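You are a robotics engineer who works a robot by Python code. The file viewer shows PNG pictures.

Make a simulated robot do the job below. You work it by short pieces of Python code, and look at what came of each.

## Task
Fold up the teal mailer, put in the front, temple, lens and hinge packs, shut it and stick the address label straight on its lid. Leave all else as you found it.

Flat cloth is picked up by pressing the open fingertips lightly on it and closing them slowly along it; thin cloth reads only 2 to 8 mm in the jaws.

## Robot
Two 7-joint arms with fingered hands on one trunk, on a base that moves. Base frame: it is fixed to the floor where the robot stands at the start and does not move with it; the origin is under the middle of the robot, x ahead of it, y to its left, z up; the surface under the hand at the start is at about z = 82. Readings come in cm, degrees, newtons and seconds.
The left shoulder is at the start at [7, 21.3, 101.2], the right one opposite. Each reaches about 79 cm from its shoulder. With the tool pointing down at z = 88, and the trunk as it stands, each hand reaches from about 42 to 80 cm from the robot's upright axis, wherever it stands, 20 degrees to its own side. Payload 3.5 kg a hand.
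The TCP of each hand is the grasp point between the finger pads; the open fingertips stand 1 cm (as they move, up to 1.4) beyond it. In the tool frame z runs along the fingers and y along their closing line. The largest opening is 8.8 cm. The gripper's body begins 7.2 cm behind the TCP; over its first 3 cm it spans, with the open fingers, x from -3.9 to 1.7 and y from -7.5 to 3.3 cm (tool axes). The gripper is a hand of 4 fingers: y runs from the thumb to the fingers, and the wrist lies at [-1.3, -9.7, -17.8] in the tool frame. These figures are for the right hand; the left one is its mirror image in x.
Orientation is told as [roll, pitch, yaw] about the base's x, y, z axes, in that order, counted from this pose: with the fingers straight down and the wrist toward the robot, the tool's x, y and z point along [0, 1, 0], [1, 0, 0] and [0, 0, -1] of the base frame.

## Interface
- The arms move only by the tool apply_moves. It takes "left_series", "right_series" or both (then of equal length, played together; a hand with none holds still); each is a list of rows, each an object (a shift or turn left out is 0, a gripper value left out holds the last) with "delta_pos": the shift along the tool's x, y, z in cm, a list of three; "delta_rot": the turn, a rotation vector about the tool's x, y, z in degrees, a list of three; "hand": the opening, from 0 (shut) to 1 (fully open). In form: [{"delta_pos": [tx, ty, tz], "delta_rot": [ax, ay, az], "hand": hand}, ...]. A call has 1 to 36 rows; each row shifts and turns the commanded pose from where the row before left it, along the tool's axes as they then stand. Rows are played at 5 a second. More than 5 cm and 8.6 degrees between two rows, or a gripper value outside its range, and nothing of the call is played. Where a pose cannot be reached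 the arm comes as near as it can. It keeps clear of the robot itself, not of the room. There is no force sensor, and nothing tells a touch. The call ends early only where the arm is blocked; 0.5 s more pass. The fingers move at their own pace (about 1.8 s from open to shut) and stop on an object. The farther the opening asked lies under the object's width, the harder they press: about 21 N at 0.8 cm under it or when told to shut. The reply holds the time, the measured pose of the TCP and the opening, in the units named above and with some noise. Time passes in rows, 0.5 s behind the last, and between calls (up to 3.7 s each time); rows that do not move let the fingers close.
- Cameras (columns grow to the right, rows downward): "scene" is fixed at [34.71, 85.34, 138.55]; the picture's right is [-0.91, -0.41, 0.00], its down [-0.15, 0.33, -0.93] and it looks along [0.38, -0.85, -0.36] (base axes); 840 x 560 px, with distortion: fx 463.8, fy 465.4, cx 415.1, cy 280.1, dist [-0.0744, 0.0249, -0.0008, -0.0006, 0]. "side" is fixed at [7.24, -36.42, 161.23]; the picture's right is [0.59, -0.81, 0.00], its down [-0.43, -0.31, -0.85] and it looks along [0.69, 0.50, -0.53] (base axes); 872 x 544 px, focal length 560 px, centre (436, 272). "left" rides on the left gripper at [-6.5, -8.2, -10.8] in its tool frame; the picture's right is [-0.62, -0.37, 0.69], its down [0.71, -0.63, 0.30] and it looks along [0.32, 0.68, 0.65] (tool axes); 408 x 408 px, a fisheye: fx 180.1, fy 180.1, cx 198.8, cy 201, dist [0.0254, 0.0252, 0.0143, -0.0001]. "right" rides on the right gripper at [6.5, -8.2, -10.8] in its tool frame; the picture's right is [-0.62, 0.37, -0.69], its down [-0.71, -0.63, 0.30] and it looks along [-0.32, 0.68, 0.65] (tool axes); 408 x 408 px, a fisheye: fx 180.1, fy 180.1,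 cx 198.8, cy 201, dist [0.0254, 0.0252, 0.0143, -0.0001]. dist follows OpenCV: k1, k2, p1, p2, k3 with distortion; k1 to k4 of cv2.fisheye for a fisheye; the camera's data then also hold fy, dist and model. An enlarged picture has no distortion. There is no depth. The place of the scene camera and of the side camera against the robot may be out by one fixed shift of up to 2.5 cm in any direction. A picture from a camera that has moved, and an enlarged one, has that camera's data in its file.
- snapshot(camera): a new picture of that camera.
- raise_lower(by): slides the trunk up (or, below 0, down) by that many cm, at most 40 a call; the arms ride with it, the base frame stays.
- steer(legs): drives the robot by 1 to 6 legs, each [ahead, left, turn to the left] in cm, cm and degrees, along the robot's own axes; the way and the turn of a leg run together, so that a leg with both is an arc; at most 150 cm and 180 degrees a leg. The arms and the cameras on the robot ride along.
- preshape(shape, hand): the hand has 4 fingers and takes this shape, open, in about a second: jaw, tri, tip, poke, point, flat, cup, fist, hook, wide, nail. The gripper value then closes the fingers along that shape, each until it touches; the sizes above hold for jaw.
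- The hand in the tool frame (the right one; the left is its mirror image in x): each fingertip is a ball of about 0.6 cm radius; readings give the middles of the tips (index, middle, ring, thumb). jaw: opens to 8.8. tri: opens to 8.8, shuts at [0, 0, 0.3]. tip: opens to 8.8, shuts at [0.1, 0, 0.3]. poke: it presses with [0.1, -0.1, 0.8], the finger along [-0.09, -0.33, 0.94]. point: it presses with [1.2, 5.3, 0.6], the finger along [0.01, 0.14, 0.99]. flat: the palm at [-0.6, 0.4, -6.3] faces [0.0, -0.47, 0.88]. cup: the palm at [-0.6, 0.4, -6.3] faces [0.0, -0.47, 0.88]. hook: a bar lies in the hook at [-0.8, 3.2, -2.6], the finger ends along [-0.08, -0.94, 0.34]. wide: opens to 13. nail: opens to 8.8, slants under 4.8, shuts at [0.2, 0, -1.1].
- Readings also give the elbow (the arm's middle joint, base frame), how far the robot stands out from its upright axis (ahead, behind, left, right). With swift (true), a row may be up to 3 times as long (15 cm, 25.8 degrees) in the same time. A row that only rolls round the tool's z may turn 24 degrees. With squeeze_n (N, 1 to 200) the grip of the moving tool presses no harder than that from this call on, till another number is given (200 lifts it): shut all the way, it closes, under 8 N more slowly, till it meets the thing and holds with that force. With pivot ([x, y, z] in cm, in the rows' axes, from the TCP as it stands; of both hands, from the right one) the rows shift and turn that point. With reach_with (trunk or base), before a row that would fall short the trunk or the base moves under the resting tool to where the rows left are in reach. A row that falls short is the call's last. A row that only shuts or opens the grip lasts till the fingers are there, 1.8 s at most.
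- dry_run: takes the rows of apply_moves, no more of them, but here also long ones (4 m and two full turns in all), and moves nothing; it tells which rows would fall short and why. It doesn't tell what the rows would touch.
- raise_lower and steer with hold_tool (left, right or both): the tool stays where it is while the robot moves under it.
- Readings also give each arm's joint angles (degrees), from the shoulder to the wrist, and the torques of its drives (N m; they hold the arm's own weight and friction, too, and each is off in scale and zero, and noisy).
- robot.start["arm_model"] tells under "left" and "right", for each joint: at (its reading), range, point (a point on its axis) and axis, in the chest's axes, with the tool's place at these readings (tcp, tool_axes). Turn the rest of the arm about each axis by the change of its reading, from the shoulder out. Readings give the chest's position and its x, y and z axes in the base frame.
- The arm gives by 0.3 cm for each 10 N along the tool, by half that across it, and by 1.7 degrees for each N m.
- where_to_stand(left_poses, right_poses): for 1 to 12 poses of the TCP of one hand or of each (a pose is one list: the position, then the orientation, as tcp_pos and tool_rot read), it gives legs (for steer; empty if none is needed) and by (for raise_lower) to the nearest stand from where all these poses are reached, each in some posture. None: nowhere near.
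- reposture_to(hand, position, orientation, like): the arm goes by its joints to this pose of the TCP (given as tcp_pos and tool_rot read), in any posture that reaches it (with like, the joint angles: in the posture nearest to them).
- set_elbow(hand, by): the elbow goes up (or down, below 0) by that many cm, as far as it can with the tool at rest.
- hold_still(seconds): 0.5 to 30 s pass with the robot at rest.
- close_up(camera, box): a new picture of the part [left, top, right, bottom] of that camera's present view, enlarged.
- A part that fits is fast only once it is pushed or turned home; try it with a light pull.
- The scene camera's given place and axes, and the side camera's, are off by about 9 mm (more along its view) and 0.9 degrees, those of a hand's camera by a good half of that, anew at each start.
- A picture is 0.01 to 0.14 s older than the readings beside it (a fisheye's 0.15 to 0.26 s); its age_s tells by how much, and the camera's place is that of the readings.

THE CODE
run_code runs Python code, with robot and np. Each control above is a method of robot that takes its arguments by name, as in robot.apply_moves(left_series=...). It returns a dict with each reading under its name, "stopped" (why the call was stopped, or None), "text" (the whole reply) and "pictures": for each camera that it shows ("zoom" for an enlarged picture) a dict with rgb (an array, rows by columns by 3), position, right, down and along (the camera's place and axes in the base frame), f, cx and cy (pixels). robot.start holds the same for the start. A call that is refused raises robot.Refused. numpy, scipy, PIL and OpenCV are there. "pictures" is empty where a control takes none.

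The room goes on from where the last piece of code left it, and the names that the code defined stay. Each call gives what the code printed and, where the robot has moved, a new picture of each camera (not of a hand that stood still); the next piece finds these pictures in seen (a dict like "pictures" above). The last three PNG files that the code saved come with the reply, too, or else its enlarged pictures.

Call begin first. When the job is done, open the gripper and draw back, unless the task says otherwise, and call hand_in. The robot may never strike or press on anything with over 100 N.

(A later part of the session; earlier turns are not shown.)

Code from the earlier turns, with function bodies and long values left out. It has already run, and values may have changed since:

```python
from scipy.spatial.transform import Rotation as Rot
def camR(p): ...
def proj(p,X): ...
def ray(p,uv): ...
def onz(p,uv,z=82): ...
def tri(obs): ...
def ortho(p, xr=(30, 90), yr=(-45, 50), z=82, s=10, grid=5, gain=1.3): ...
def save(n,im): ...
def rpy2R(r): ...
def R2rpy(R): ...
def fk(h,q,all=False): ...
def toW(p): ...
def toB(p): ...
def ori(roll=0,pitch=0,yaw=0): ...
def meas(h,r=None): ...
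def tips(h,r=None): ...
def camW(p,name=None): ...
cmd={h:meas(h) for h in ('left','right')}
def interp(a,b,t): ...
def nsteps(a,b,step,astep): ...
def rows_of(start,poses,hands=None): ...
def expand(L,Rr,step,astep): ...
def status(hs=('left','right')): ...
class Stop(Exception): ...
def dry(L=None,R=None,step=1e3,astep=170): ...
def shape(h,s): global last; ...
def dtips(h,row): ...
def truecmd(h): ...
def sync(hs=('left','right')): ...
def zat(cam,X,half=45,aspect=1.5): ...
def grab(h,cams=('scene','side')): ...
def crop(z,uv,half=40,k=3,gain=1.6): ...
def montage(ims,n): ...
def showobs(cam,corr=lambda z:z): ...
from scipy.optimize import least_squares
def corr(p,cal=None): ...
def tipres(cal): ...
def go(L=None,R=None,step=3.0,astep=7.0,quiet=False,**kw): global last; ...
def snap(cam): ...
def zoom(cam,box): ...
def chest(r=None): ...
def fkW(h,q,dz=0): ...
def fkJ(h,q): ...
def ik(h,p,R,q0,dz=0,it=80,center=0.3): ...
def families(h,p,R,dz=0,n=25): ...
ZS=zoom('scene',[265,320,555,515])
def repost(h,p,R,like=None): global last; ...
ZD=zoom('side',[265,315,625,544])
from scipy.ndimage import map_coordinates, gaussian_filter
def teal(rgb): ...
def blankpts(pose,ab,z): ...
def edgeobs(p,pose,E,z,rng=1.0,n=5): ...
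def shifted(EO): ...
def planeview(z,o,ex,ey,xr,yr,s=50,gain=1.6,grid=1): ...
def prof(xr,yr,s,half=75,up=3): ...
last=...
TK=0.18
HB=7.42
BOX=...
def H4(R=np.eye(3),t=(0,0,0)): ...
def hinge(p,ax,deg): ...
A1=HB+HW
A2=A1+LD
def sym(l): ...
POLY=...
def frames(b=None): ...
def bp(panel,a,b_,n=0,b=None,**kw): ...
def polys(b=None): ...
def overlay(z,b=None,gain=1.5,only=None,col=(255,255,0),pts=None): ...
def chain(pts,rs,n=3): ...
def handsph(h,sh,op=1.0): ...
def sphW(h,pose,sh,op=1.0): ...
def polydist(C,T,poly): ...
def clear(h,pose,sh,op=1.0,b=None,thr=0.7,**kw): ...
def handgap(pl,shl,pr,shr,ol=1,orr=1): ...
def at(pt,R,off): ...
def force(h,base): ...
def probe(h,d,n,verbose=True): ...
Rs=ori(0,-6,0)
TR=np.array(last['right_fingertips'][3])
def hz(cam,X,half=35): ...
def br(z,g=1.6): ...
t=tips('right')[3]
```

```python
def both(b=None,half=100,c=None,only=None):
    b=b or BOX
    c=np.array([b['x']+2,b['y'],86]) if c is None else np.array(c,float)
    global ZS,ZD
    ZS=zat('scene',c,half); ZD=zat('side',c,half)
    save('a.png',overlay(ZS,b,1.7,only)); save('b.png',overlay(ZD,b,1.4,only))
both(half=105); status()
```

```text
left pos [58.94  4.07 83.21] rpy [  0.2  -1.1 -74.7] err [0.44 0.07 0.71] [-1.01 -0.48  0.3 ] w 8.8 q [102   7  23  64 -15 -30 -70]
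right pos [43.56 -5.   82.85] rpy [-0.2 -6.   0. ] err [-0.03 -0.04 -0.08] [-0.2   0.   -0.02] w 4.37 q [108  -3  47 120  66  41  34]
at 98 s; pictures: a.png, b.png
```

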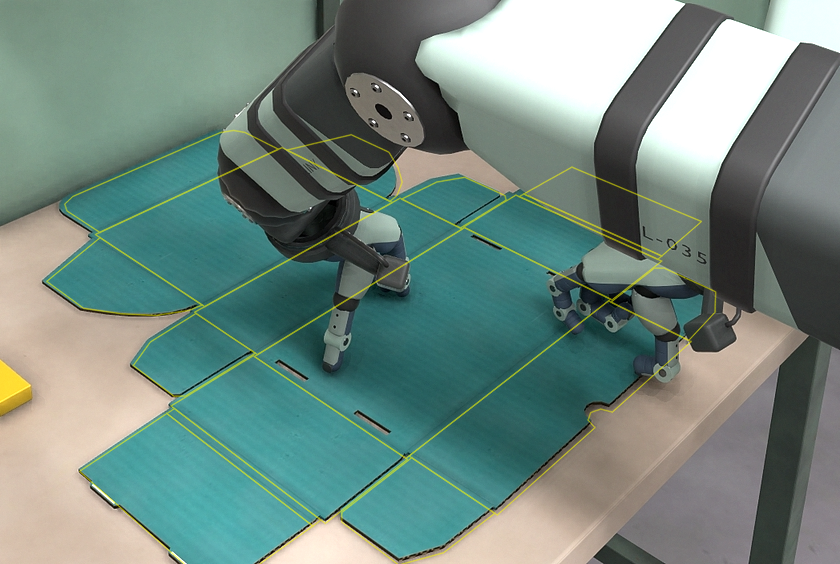

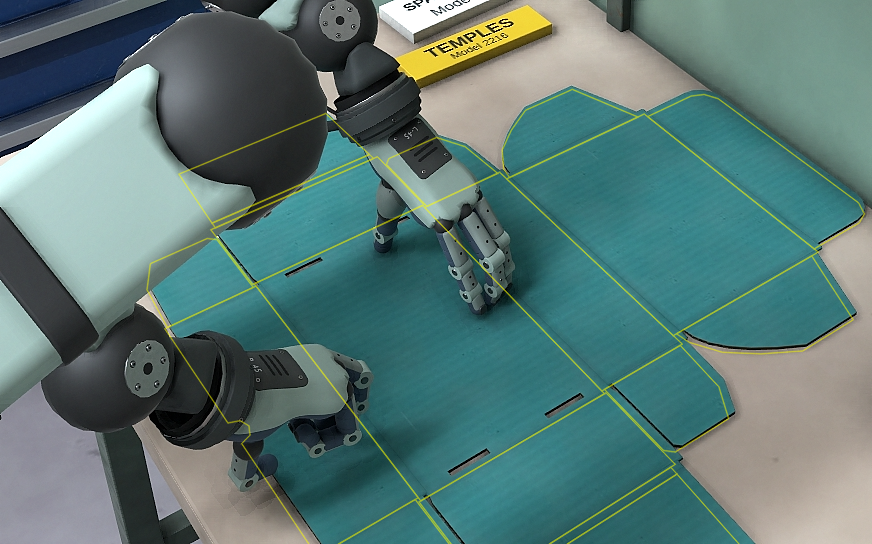

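```python
HINGE_EDGES={'base':'all','F':[4],'B':[1,3],'Ld':'all','T':[7]}
def free_edges(k):
    P=np.array(POLY[k],float); n=len(P); out=[]
    cen=P.mean(0)
    for i in range(n):
        a,b=P[i],P[(i+1)%n]
        if np.linalg.norm(b-a)<1.2: continue
        if k in('base','Ld','B') or k[0]=='U': continue
        if k=='F' and not(abs(a[0]+A1)<1e-6 and abs(b[0]+A1)<1e-6): continue
        if k=='T' and abs(a[0]-A2)<1e-6 and abs(b[0]-A2)<1e-6: continue
        if k[0] in 'EWSI' and abs(a[1]-b[1])<1e-6 and (abs(a[1])<=np.abs(P[:,1]).min()+1e-6 or k[0]=='S'): continue
        d=(b-a)/np.linalg.norm(b-a); nr=np.array([-d[1],d[0]])
        if nr@((a+b)/2-cen)<0: nr=-nr
        out.append((a,b,nr))
    return out
def all_edges(k):
    P=np.array(POLY[k],float); n=len(P); out=[]; cen=P.mean(0)
    for i in range(n):
        a,b=P[i],P[(i+1)%n]
        if np.linalg.norm(b-a)<1.2: continue
        d=(b-a)/np.linalg.norm(b-a); nr=np.array([-d[1],d[0]])
        if nr@((a+b)/2-cen)<0: nr=-nr
        out.append((a,b,nr))
    return out
def hidden(X,C,T,skip):
    hid=np.zeros(len(X),bool)
    for k in POLY:
        if k==skip: continue
        M=T[k]; a=(X-M[:3,3])@M[:3,:3]; c=(C-M[:3,3])@M[:3,:3]
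        den=a[:,2]-c[2]; t=a[:,2]/np.where(np.abs(den)<1e-9,1e-9,den); P=a+(c-a)*t[:,None]
        ok=(t*np.linalg.norm(c-a,axis=1)>0.3)&(t<1)
        Wp=P@M[:3,:3].T+M[:3,3]
        hid|=ok&(polydist(Wp,M,POLY[k])+TK/2<1e-3)
    return hid
def fitbox(views,keys,b=None,rngs=(1.2,0.6,0.35),panels=None,edges=free_edges,grad=False,sig=None):
    b=dict(b or BOX); b0=dict(b)
    for rng in rngs:
        T=frames(b); obs=[]
        for z in views:
            q=corr(z); rgb=gaussian_filter(z['rgb'].astype(float),(0.7,0.7,0)); H,Wd=rgb.shape[:2]
            for k in (panels or POLY):
                sgn=np.sign((q['position']-T[k][:3,3])@T[k][:3,2])
                for a,c,nr in edges(k):
                    n=max(2,int(np.linalg.norm(c-a)/0.8)); ab=a+(c-a)*np.linspace(0.12,0.88,n)[:,None]
                    L=np.c_[ab,np.full(n,sgn*TK/2),np.ones(n)]; X=(L@T[k].T)[:,:3]
                    if ((X-q['position'])@q['along']).min()<1: continue
                    hid=hidden(X,q['position'],T,k)
                    u=proj(q,X); ut=proj(q,X+0.1*T[k][:3,:2]@((c-a)/np.linalg.norm(c-a)))-u; un=proj(q,X+0.1*T[k][:3,:2]@nr)-u
                    for i in np.where(~hid)[0]:
                        nn=np.array([-ut[i,1],ut[i,0]]); nn/=np.linalg.norm(nn); nn*=np.sign(nn@un[i])
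                        sc=q['f']/np.linalg.norm(X[i]-q['position'])
                        ss=np.linspace(-rng*sc-3,rng*sc+3,61); uv=u[i]+ss[:,None]*nn
                        if uv.min()<1 or uv[:,0].max()>Wd-2 or uv[:,1].max()>H-2: continue
                        col=np.stack([map_coordinates(rgb[...,j],[uv[:,1],uv[:,0]],order=1) for j in range(3)],1)
                        tl=np.log(((col[:,1]+col[:,2])/2+4)/(col[:,0]+4))
                        ist=(tl>0.5)&(col[:,2]<col[:,1]*1.2)
                        cand=np.where(ist[:-1]&~ist[1:])[0]; cand=[j for j in cand if j>=2 and j<57 and ist[max(0,j-3):j].all() and tl[j+1:j+12].min()<0.02]
                        if cand:
                            j=min(cand,key=lambda j:abs(ss[j])); obs.append((q,k,L[i],nn,u[i]+nn*(ss[j]+ss[j+1])/2,sc))
                        elif grad and ist.mean()>0.7:
                            g=np.abs(np.gradient(np.log(col[:,1]+4),ss)); j=g.argmax()
                            if g[j]>0.03: obs.append((q,k,L[i],nn,u[i]+nn*ss[j],sc))
        grp={}
        for o in obs: grp.setdefault((id(o[0]),o[1]),[]).append(o)
        grp=[(g[0][0],g[0][1],np.array([o[2] for o in g]),np.array([o[3] for o in g]),np.array([o[4] for o in g]),np.array([o[5] for o in g])) for g in grp.values()]
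        def f(x):
            bb=dict(b); bb.update(zip(keys,x)); T=frames(bb)
            r=[((proj(q,(L@T[k].T)[:,:3])-u)*nn).sum(1)/sc/0.06 for q,k,L,nn,u,sc in grp]
            pr=[(x[i]-b0[k])/(2 if k in('x','y','z') else 15) for i,k in enumerate(keys)]
            return np.concatenate(r+[pr])
        s=least_squares(f,[b[k] for k in keys],loss='cauchy'); b.update(zip(keys,[float(v) for v in s.x]))
    r=f(s.x)[:-len(keys)]; cnt={}; i=0
    for g in grp:
        n=len(g[2]); c=cnt.setdefault(g[1],[0,0]); c[0]+=int((np.abs(r[i:i+n])<2).sum()); c[1]+=n; i+=n
    print({k:round(b[k],2) for k in keys},'inliers',cnt)
    return b
b=fitbox([ZS,ZD],['x','y','yaw','F','EFL','EFR']); BOX.update(b)
```

```text
{'x': 55.64, 'y': -0.25, 'yaw': 0.23, 'F': 3.29, 'EFL': -0.3, 'EFR': 0.0} inliers {'F': [27, 27], 'T': [21, 21], 'EFL': [16, 16], 'EBL': [19, 19], 'IL': [15, 20], 'WL': [42, 46], 'EBR': [26, 26], 'SR': [1, 1], 'WR': [24, 27], 'IR': [8, 8]}
at 98 s; pictures: none, as the robot has not moved
```

```python
t=tips('right')[3]
z1=hz('right',t,70)
go(R=[(cmd['right'][0]+[-1.0,0,0],None)])
both(half=105); b=fitbox([ZS,ZD],['x','y','yaw','F'])
BOX.update(b); save('a.png',br(z1)); save('b.png',br(hz('right',t,70))); save('c.png',br(zat('scene',t,25),1.7))
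```

```text
right pos [42.57 -4.99 82.94] rpy [-0.2 -6.   0. ] err [-0.02 -0.03  0.01] [-0.2   0.   -0.02] w 4.37 q [108  -4  48 122  68  42  38]
{'x': 55.64, 'y': -0.24, 'yaw': 0.23, 'F': 3.43} inliers {'F': [33, 33], 'T': [21, 21], 'EFL': [18, 19], 'EBL': [20, 20], 'IL': [15, 20], 'WL': [38, 46], 'EFR': [3, 3], 'EBR': [25, 26], 'SR': [2, 2], 'WR': [26, 26], 'IR': [7, 7]}
at 98 s; pictures: scene, right, side, a.png, b.png, c.png
```

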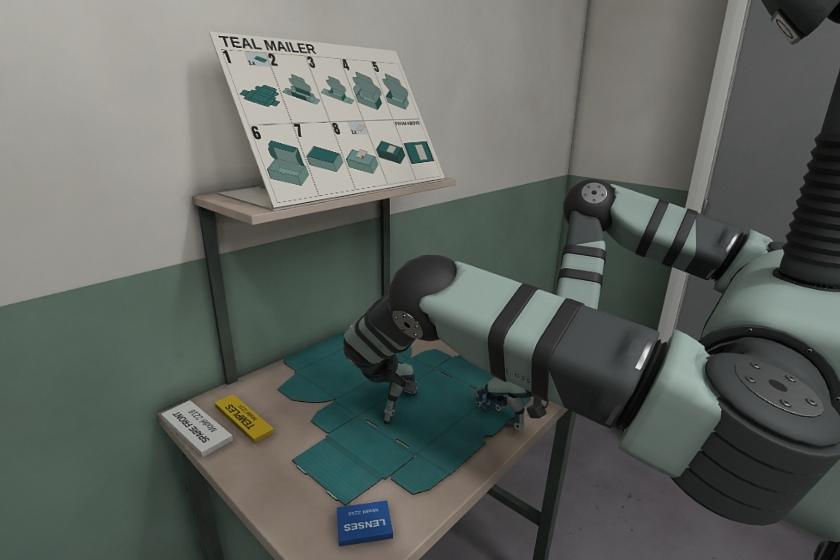

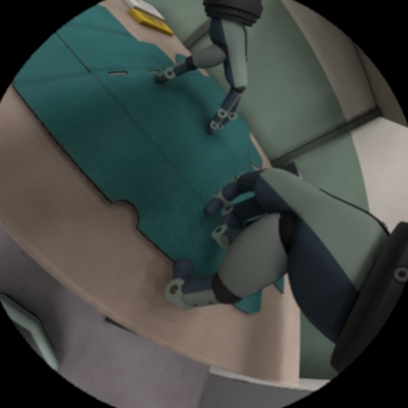

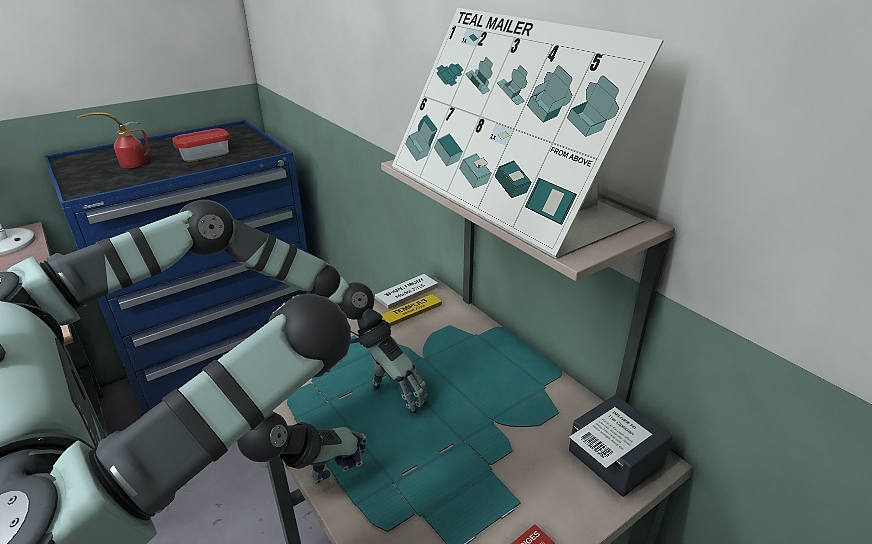

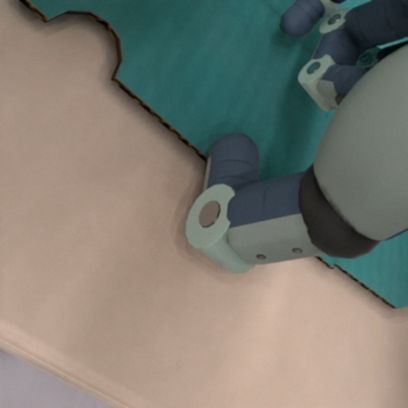

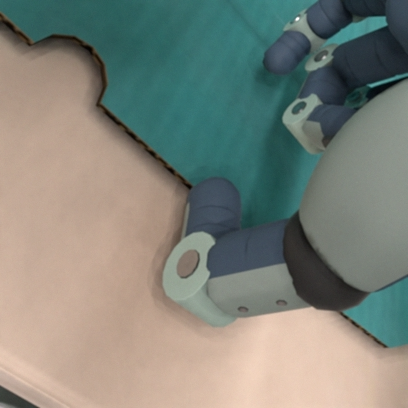

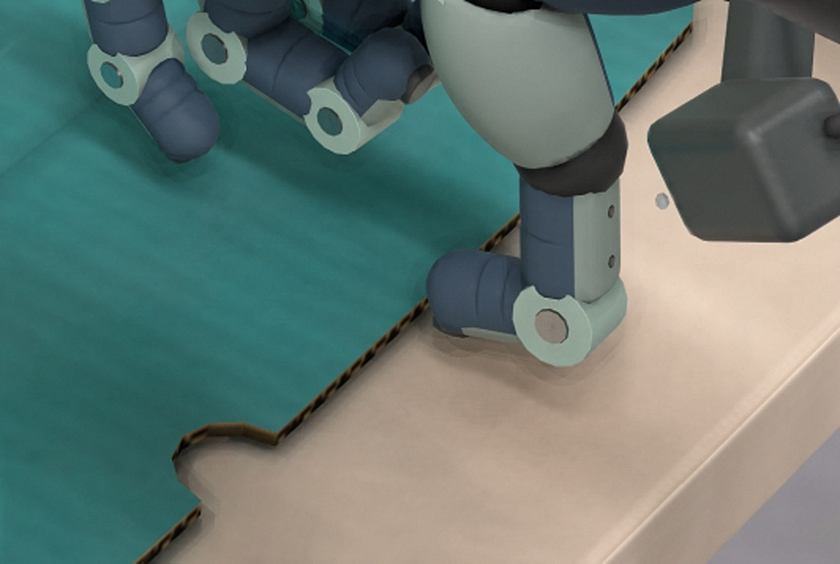

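```python
go(L=[(cmd['left'][0]+[0,0,-0.1],None)],quiet=True)
TR=np.array([0,-2.95,-1.14])
go(R=[at([39.9,-5,82.68],Rs,TR),at([40.55,-5,82.68],Rs,TR)],step=0.4)
print(tips('right')[3])
wp=[at(bp('F',-A1-0.33,-4.8,0.0,F=a)+[0,0,0.0],Rs,TR) for a in (6,9,12,15,18,21)]
go(R=wp,step=0.5)
print(tips('right')[3])
both(half=105); b=fitbox([ZS,ZD],['x','y','yaw','F'],b=dict(BOX,F=15))
t=tips('right')[3]; save('c.png',br(zat('scene',t,25),1.7))
```

```text
right pos [43.56 -4.91 81.92] rpy [-0.2 -5.9  0. ] err [-0.04  0.09  0.07] [-0.2   0.1  -0.02] w 4.37 q [107  -3  46 119  65  42  33]
[40.52 -4.82 82.84]
right pos [44.07 -5.14 84.02] rpy [-0.2 -6.   0. ] err [-0.13 -0.04 -0.17] [-0.2   0.   -0.02] w 4.37 q [110  -1  48 120  65  40  32]
[41.08 -5.02 84.77]
{'x': 55.68, 'y': -0.27, 'yaw': 0.44, 'F': -38.18} inliers {'T': [21, 21], 'EBL': [20, 20], 'IL': [15, 20], 'WL': [41, 46], 'EBR': [25, 26], 'SR': [1, 1], 'WR': [24, 26], 'F': [7, 7], 'IR': [7, 7]}
at 102 s; pictures: scene, right, side, a.png, b.png, c.png
```

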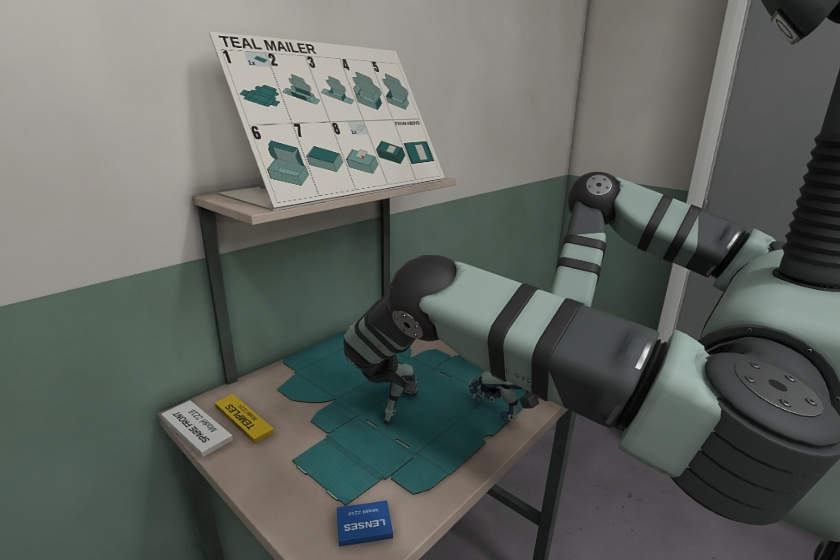

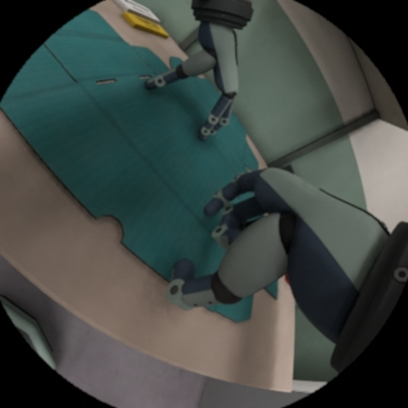

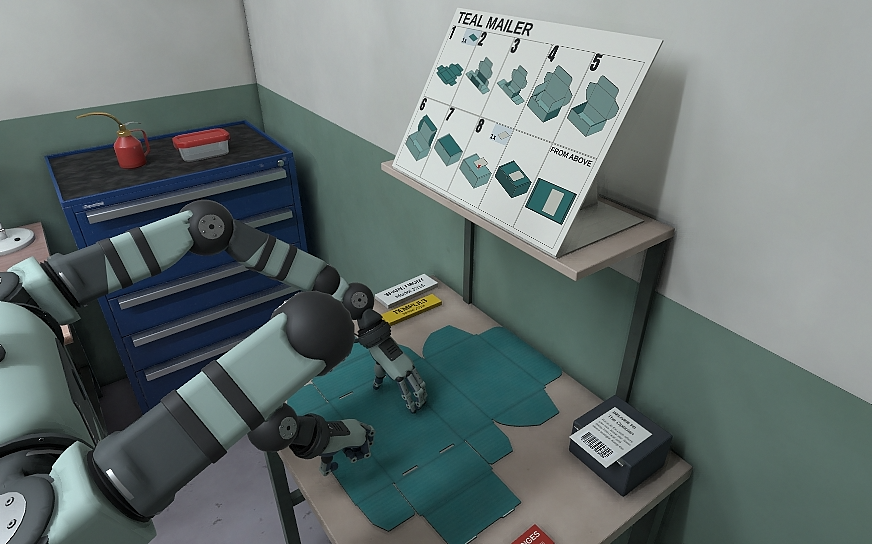

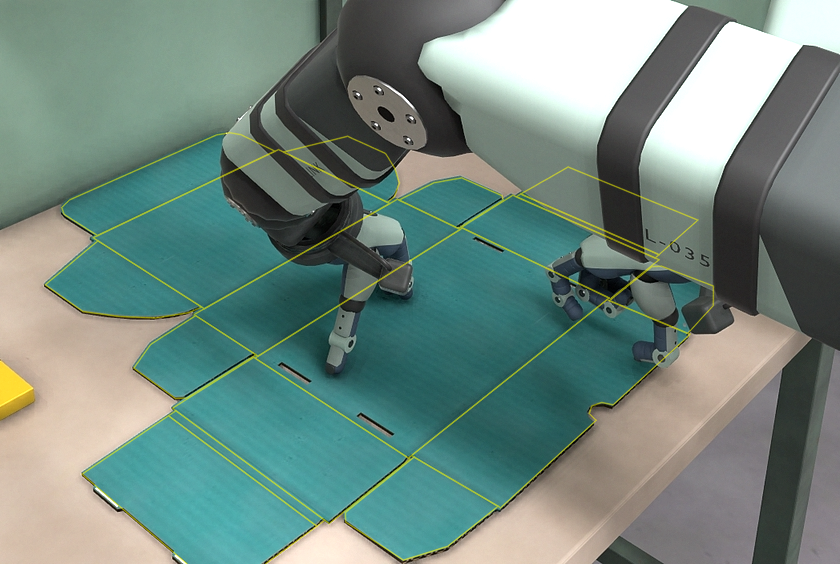

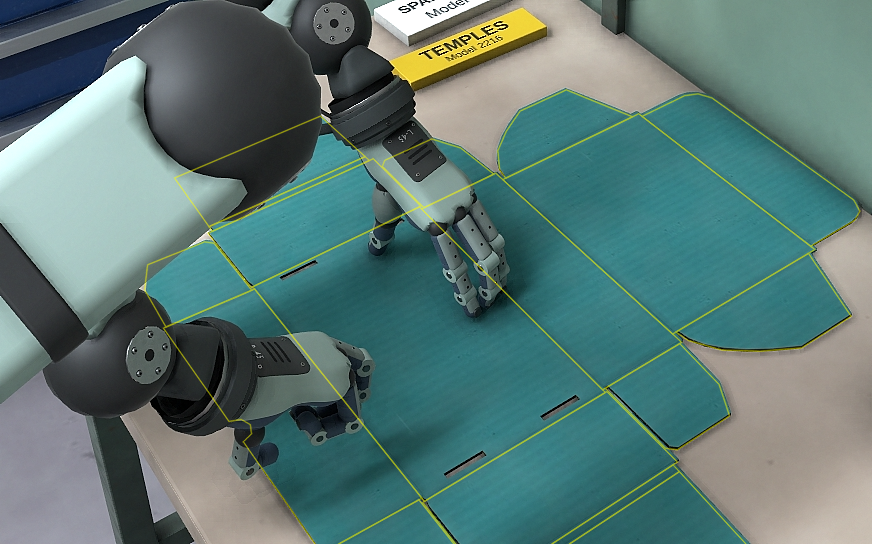

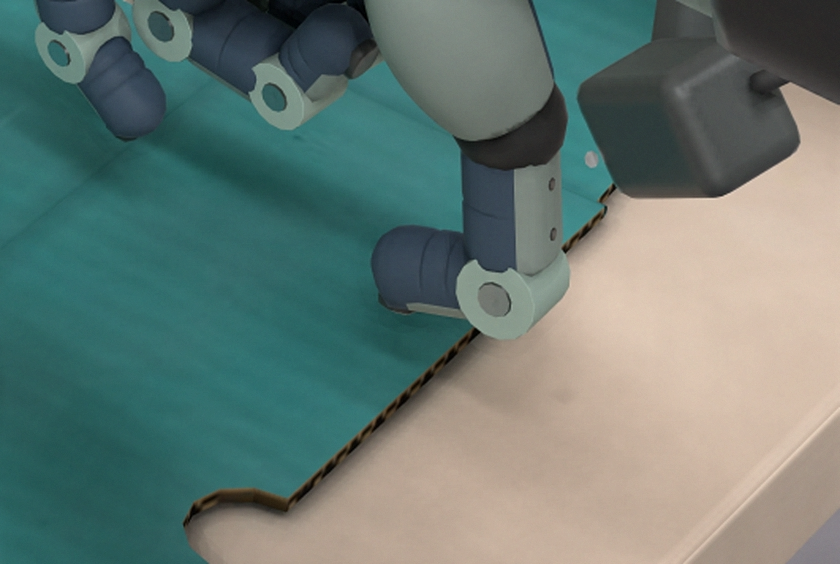

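```python
b=fitbox([ZS,ZD],['x','y','yaw','F']); BOX.update(b)
go(R=[at([39.8,-5,84],Rs,TR),at([39.8,-5,82.62],Rs,TR),at([40.3,-5,82.62],Rs,TR)],step=0.7)
probe('right',[0.25,0,0],3); print(tips('right')[3],bp('F',-A1,-4.8))
t=tips('right')[3]; za=zat('scene',t,25)
probe('right',[0.04,0,0.5],4); print(tips('right')[3])
both(half=105); 
for F0 in (4,12,17): b=fitbox([ZS,ZD],['x','y','yaw','F'],b=dict(BOX,F=F0))
save('b.png',br(za,1.7)); save('c.png',br(zat('scene',t,25),1.7))
```

```text
{'x': 55.68, 'y': -0.27, 'yaw': 0.44, 'F': 3.39} inliers {'F': [30, 30], 'T': [21, 21], 'EFL': [13, 14], 'EBL': [20, 20], 'IL': [15, 20], 'WL': [41, 46], 'EBR': [25, 26], 'SR': [2, 2], 'WR': [23, 26], 'IR': [7, 7]}
right pos [43.41 -4.98 81.77] rpy [-0.3 -5.9  0. ] err [ 0.06  0.02 -0.02] [-0.3   0.1  -0.03] w 4.39 q [107  -4  46 119  65  42  34]
cmd [43.6  -5.   81.79] err [-0.08  0.12  0.04] F [-1.  0.  1.] tipz [83.1  85.62 86.37 82.67] df [0.   0.   0.   0.12]
cmd [43.85 -5.   81.79] err [-0.31  0.02  0.13] F [-4.  2.  0.] tipz [83.19 85.71 86.46 82.72] df [0.   0.   0.   0.11]
cmd [44.1  -5.   81.79] err [-0.29  0.03  0.14] F [-6.  0.  1.] tipz [83.19 85.73 86.48 82.72] df [0.   0.   0.   0.12]
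[40.77 -4.96 82.72] [41.03 -5.18 82.72]
cmd [44.14 -5.   82.29] err [-0.2   0.02 -0.21] F [ 2. -1. -3.] tipz [83.35 85.87 86.62 82.86] df [0. 0. 0. 0.]
cmd [44.18 -5.   82.79] err [-0.18  0.   -0.2 ] F [-1. -1. -1.] tipz [83.86 86.38 87.13 83.37] df [0.  0.  0.  0.2]
cmd [44.22 -5.   83.29] err [-0.09  0.11 -0.11] F [ 7.  0. -3.] tipz [84.46 86.97 87.72 84.07] df [0.  0.  0.  0.3]
cmd [44.26 -5.   83.79] err [-0.09  0.17 -0.04] F [ 7.  1. -3.] tipz [85.03 87.54 88.29 84.61] df [0.   0.   0.   0.13]
[41.1  -4.9  84.61]
{'x': 55.97, 'y': -0.27, 'yaw': 1.14, 'F': 3.05} inliers {'F': [30, 30], 'T': [20, 20], 'EFL': [12, 12], 'EBL': [20, 20], 'IL': [8, 18], 'WL': [41, 46], 'EBR': [26, 26], 'SR': [1, 1], 'WR': [21, 23], 'IR': [8, 8]}
{'x': 55.97, 'y': -0.28, 'yaw': 1.14, 'F': 3.04} inliers {'F': [30, 30], 'T': [21, 21], 'EFL': [12, 12], 'EBL': [20, 20], 'IL': [8, 18], 'WL': [41, 46], 'EBR': [26, 26], 'SR': [1, 1], 'WR': [21, 23], 'IR': [8, 8]}
{'x': 55.97, 'y': -0.27, 'yaw': 1.14, 'F': 3.05} inliers {'F': [30, 30], 'T': [20, 20], 'EFL': [12, 12], 'EBL': [20, 20], 'IL': [8, 18], 'WL': [41, 46], 'EBR': [26, 26], 'SR': [1, 1], 'WR': [22, 24], 'IR': [8, 8]}
at 108 s; pictures: scene, right, side, a.png, b.png, c.png
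```

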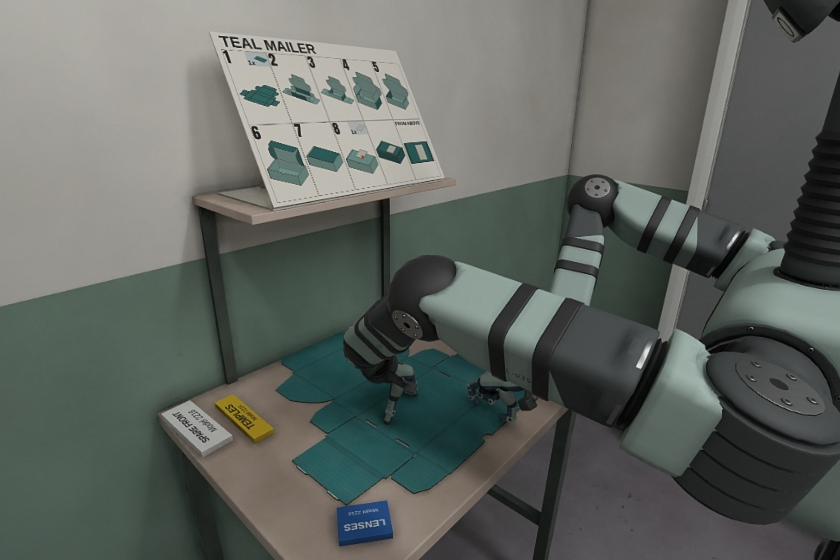

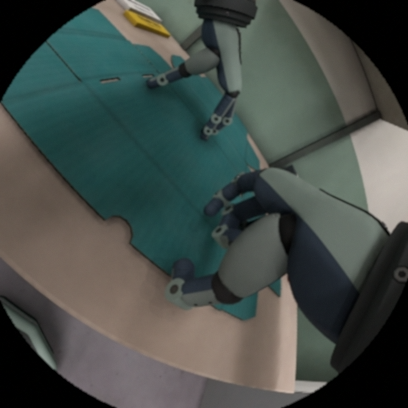

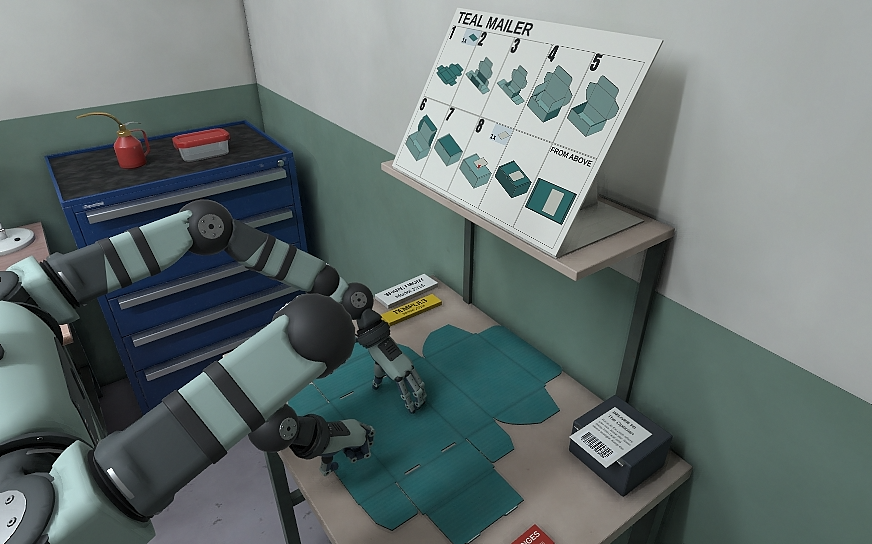

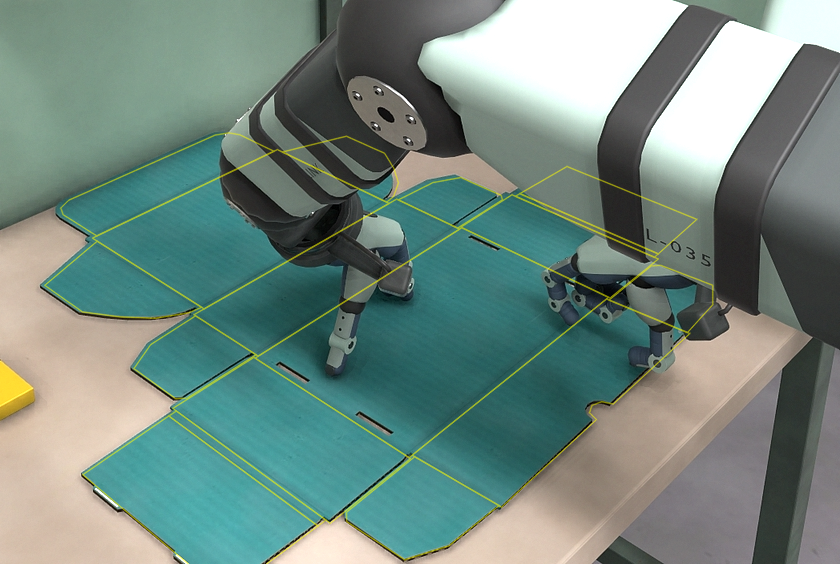

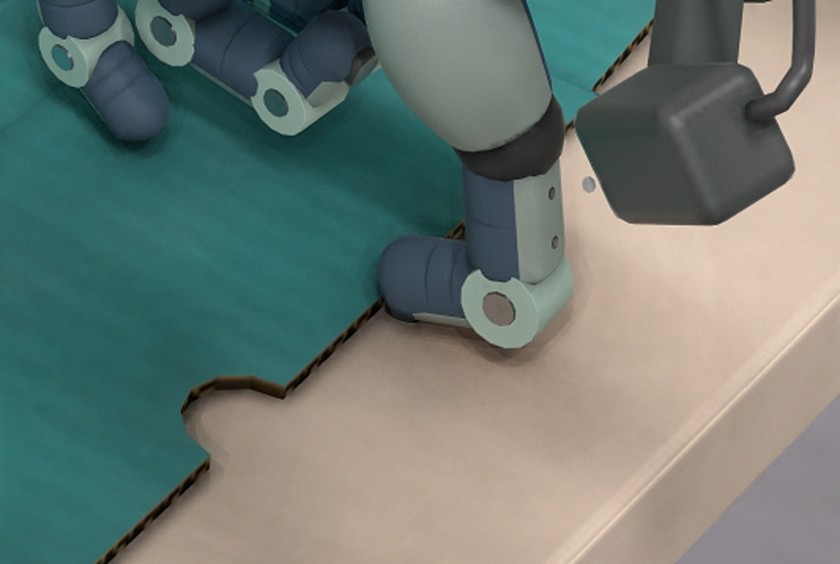

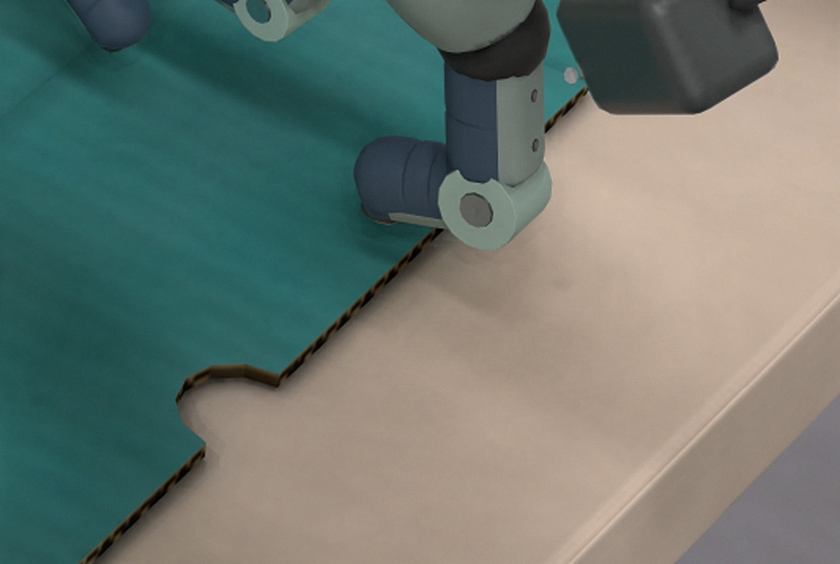

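```python
BOX.update(b)
probe('left',[0,0,-0.15],2)
R1=ori(0,-2,0); e=bp('F',-A1,-2.5); print(e)
x0=e[0]-0.6
print(dry(R=[at([x0+0.5,e[1],83.3],ori(0,-34,0),TR)]))
go(R=[at([x0-0.6,e[1],84],R1,TR),at([x0-0.6,e[1],82.66],R1,TR),at([x0-0.1,e[1],82.66],R1,TR)],step=0.8)
probe('right',[0.25,0,0],2); print(tips('right'))
```

```text
cmd [58.5   4.   82.25] err [0.21 0.09 0.89] F [-2.  1.  5.] tipz [83.06 82.92 83.27 83.06] df [0.   0.   0.   0.14]
cmd [58.5  4.  82.1] err [0.3  0.06 1.01] F [-1.  1.  5.] tipz [83.04 82.9  83.26 82.88] df [0.   0.   0.   0.27]
[41.33 -3.06 82.68]
right hand would fall short: row 1 (row 1: joint 2, 5 at its end (1 is at the shoulder); short by 0.9 cm and 13.0 degrees; another posture of the arm reaches the last pose; with reach_with the robot looks for a place from which the rows are in reach)
right fingertips at the last pose, as now bent (base frame): [[53.4, 15.2, 86.4], [49.1, 15.8, 87.0], [48.1, 14.6, 87.5], [48.7, 16.6, 83.3]]
right pos [43.42 -3.   81.69] rpy [-0.1 -2.3  0. ] err [-0.19  0.06  0.07] [-0.1 -0.3 -0. ] w 4.24 q [106  -3  48 114  62  37  28]
cmd [43.87 -3.06 81.62] err [-0.1   0.25  0.14] F [-1.  1.  1.] tipz [83.   85.58 86.35 82.81] df [0.22 0.   0.   0.  ]
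cmd [44.12 -3.06 81.62] err [-0.25  0.16  0.09] F [-2.  0.  1.] tipz [82.97 85.54 86.3  82.74] df [0.23 0.   0.   0.13]
[[46.58 -2.86 82.97]
 [43.43 -3.62 85.54]
 [43.09 -4.93 86.3 ]
 [40.92 -2.87 82.74]]
at 112 s; pictures: scene, right, side
```

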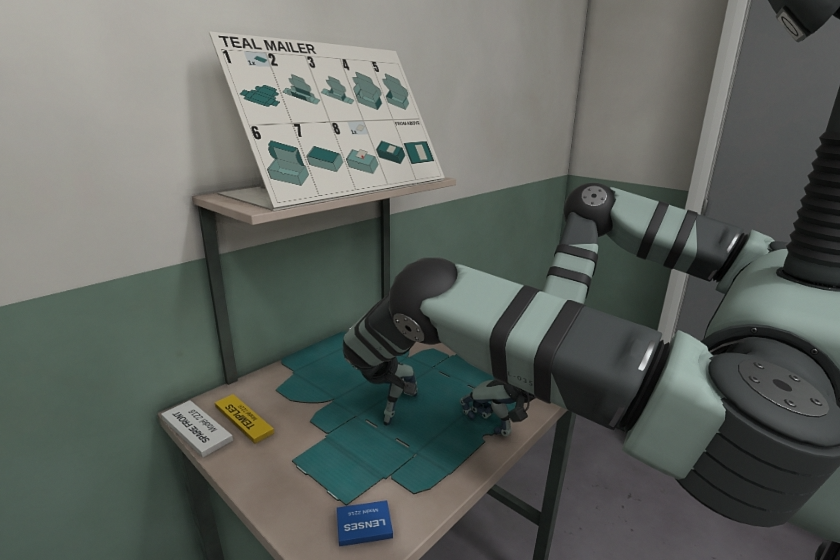

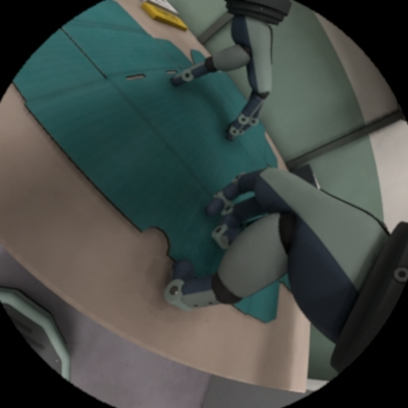

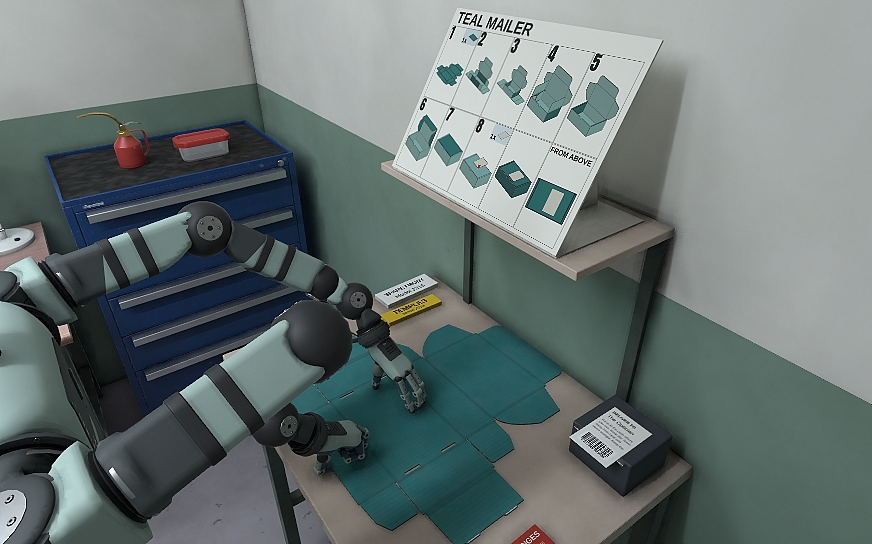

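```python
def rot(ax,deg): return Rot.from_rotvec(np.array(ax,float)/np.linalg.norm(ax)*np.radians(deg)).as_matrix()
for yw in (0,20,35):
    for pt in (-20,-32):
        Ra=ori(0,-2,yw); Rb=rot([0,1,0],pt)@Ra
        print(yw,pt,dry(R=[at([x0+0.4,e[1],82.7],Ra,TR),at([x0+0.5,e[1],83.3],Rb,TR)]).split('\n')[0][:150], clear('right',at([x0+0.5,e[1],83.3],Rb,TR),'nail',thr=0.2))
```

```text
0 -20 every row is in reach {'thumb-F': -0.1}
0 -32 right hand would fall short: row 2 (row 2: the arm would meet the robot's body; short by 1.0 cm and 13.0 degrees; another posture of the arm reaches t {'thumb-F': -0.1, 'thumb-table': -0.1}
20 -20 every row is in reach {'thumb-F': -0.1}
20 -32 every row is in reach {'thumb-F': -0.1, 'thumb-table': -0.0}
35 -20 every row is in reach {'thumb-F': -0.1}
35 -32 every row is in reach {'thumb-F': -0.1, 'thumb-table': 0.1}
at 112 s; pictures: scene, side
```

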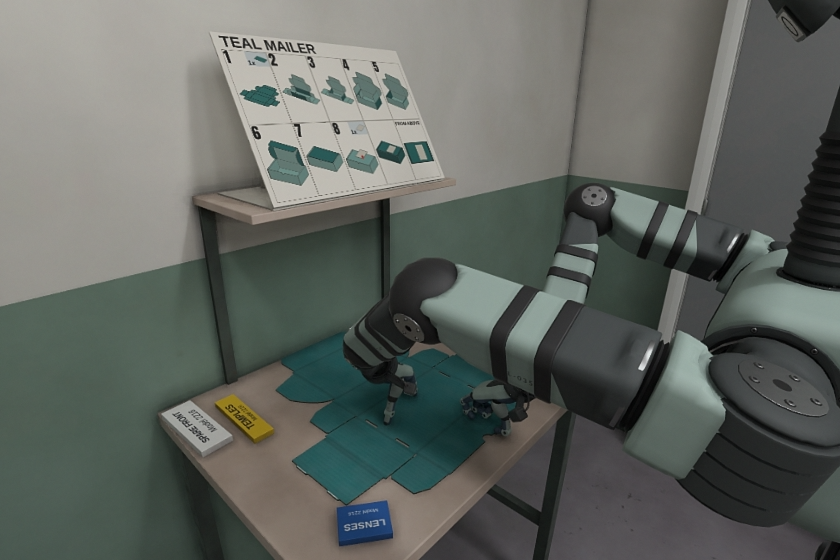

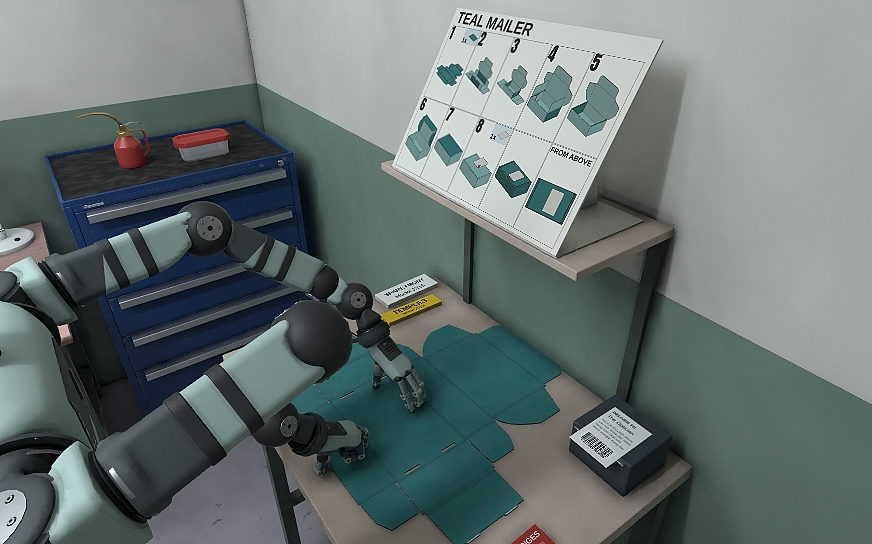

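```python
Ra=ori(0,-3,30)
go(R=[at([x0-0.7,e[1],83.0],R1,TR),at([x0-0.7,e[1],83.0],Ra,TR),at([x0-0.7,e[1],82.68],Ra,TR),at([x0-0.1,e[1],82.68],Ra,TR)],step=0.8)
both(half=105); BOX.update(fitbox([ZS,ZD],['x','y','yaw','F'])); e=bp('F',-A1,-2.5); x0=e[0]-0.6; print(e,tips('right')[3])
go(R=[at([x0+0.55,e[1],82.66],Ra,TR)],step=0.25); print(tips('right')[3])
wp=[at([x0+0.55+0.25*t,e[1],82.66+0.5*t],rot([0,1,0],-34*t)@Ra,TR) for t in np.linspace(0.1,1,10)]
go(R=wp); print(tips('right')[3])
both(half=105)
for F0 in (4,9): b=fitbox([ZS,ZD],['x','y','yaw','F'],b=dict(BOX,F=F0))
t=tips('right')[3]; save('c.png',br(zat('scene',t,25),1.7))
```

```text
right pos [42.96 -1.61 81.84] rpy [-0.1 -3.  30.1] err [-0.27 -0.05  0.14] [-0.09 -0.05  0.09] w 4.39 q [109   9  41 119  25  40 -26]
{'x': 55.96, 'y': -0.27, 'yaw': 1.14, 'F': 2.74} inliers {'F': [28, 28], 'T': [21, 21], 'EFL': [11, 11], 'EBL': [18, 20], 'SL': [0, 1], 'IL': [8, 19], 'WL': [40, 46], 'EFR': [4, 4], 'EBR': [26, 26], 'SR': [1, 1], 'WR': [21, 25], 'IR': [8, 8]}
[41.32 -3.07 82.64] [40.39 -3.07 82.84]
right pos [43.48 -1.47 81.57] rpy [-0.1 -3.  30. ] err [-0.39  0.1  -0.11] [-0.09 -0.05 -0.01] w 4.47 q [109  10  41 118  24  39 -27]
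[40.9  -2.86 82.46]
right pos [43.43 -1.64 83.77] rpy [-18.8 -31.1  35.6] err [-0.8  -0.08 -0.03] [-0.13  0.77 -0.17] w 4.45 q [ 99   2  37 124  26  88 -30]
[40.79 -3.06 83.32]
{'x': 55.97, 'y': -0.3, 'yaw': 1.16, 'F': 9.38} inliers {'F': [22, 22], 'T': [20, 20], 'EFL': [13, 13], 'EBL': [20, 21], 'IL': [12, 19], 'WL': [41, 46], 'EBR': [26, 26], 'SR': [1, 1], 'WR': [19, 22], 'IR': [8, 8]}
{'x': 55.97, 'y': -0.29, 'yaw': 1.16, 'F': 9.38} inliers {'F': [22, 22], 'T': [21, 21], 'EFL': [13, 13], 'EBL': [21, 21], 'IL': [9, 19], 'WL': [41, 46], 'EBR': [26, 26], 'SR': [1, 1], 'WR': [22, 24], 'IR': [8, 8]}
at 121 s; pictures: scene, right, left, side, a.png, b.png, c.png
```

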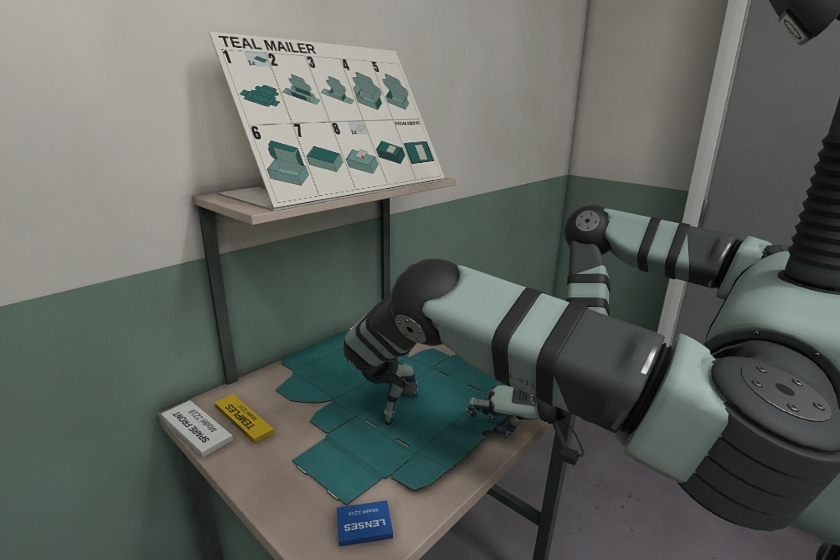

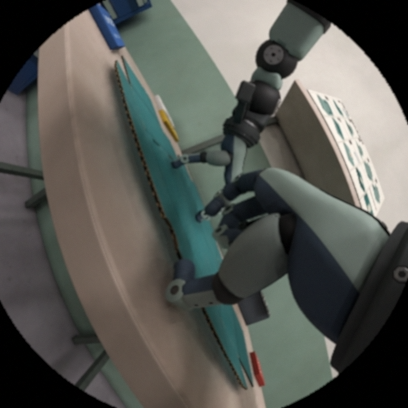

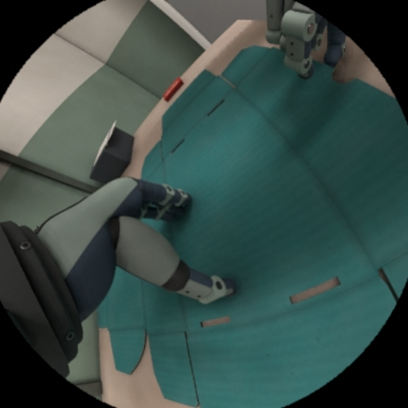

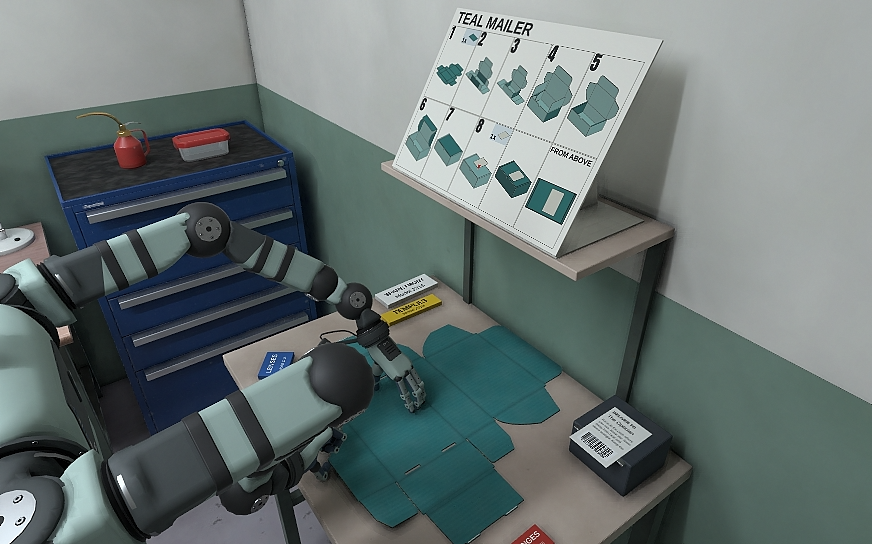

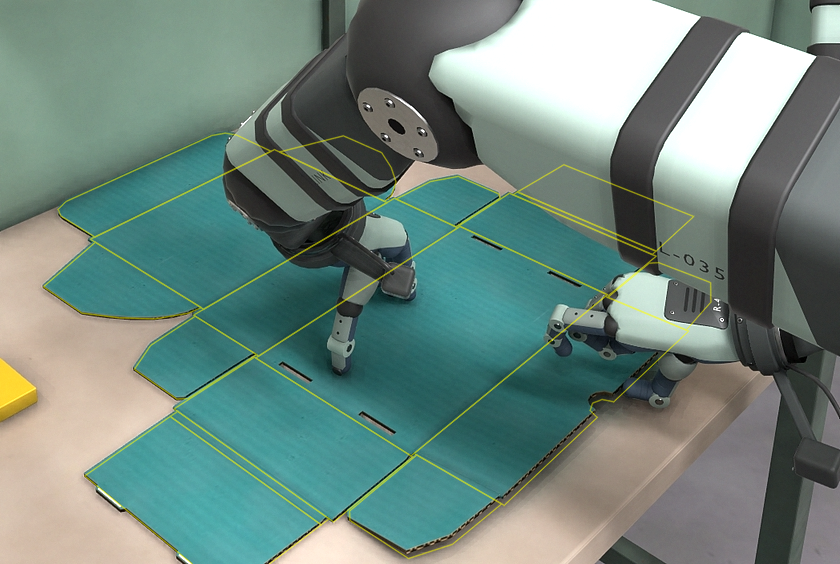

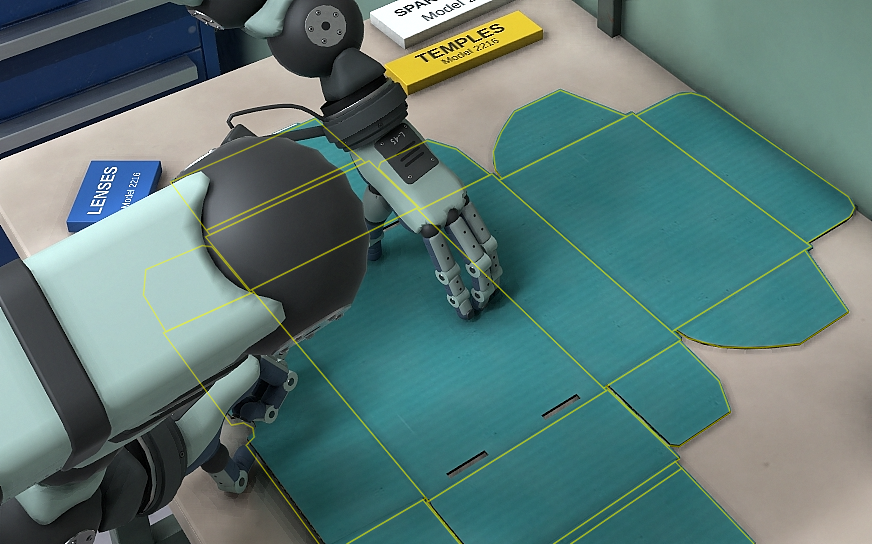

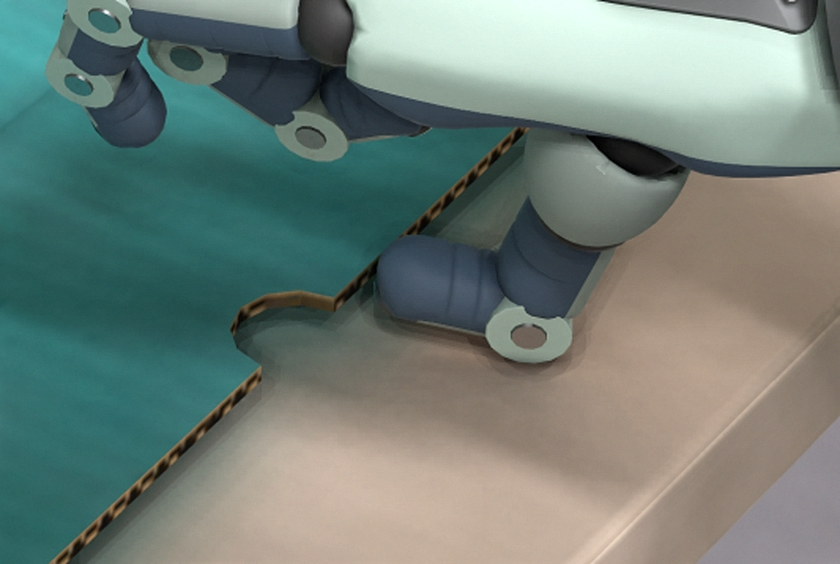

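```python
BOX.update(b); Rb=cmd['right'][1]
c0=cmd['right'][0]+Rb@TR; e0=bp('F',-A1,-2.5)
wp=[at(c0+(bp('F',-A1,-2.5,F=a)-e0)+np.array([-0.25,0,0])*min(1,(a-9)/20),Rb,TR) for a in np.arange(12,41,3.5)]
print(clear('right',wp[-1],'nail',F=40),handgap(cmd['left'],'jaw',wp[-1],'nail'))
go(R=wp); print(tips('right')[3])
both(half=105)
for F0 in (4,30,40): b=fitbox([ZS,ZD],['x','y','yaw','F'],b=dict(BOX,F=F0))
t=tips('right')[3]; save('c.png',br(zat('scene',t,25),1.7))
```

```text
{'thumb-F': -0.4} (7.9, 'cam', 'index')
right pos [44.77 -1.49 87.42] rpy [-18.9 -31.3  35.7] err [-0.82  0.04  0.13] [-0.08  0.56 -0.12] w 4.39 q [103   8  43 127  27  84 -36]
[42.23 -2.86 86.95]
{'x': 55.97, 'y': -0.29, 'yaw': 1.14, 'F': 4.0} inliers {'T': [21, 21], 'EBL': [20, 20], 'SL': [1, 1], 'IL': [9, 20], 'WL': [41, 46], 'EBR': [26, 26], 'SR': [1, 1], 'WR': [18, 22], 'IR': [8, 8]}
{'x': 55.97, 'y': -0.28, 'yaw': 1.12, 'F': 41.27} inliers {'F': [32, 32], 'T': [19, 19], 'EFL': [9, 13], 'EBL': [18, 20], 'SL': [1, 2], 'IL': [9, 21], 'WL': [42, 46], 'EBR': [26, 26], 'SR': [1, 1], 'WR': [17, 23], 'EFR': [5, 5], 'IR': [8, 8]}
{'x': 55.97, 'y': -0.29, 'yaw': 1.12, 'F': 41.26} inliers {'F': [32, 32], 'T': [22, 22], 'EFL': [9, 13], 'EBL': [20, 20], 'SL': [1, 1], 'IL': [9, 20], 'WL': [42, 46], 'EBR': [26, 26], 'SR': [1, 1], 'WR': [18, 23], 'EFR': [5, 5], 'IR': [8, 8]}
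at 126 s; pictures: scene, right, left, side, a.png, b.png, c.png
```

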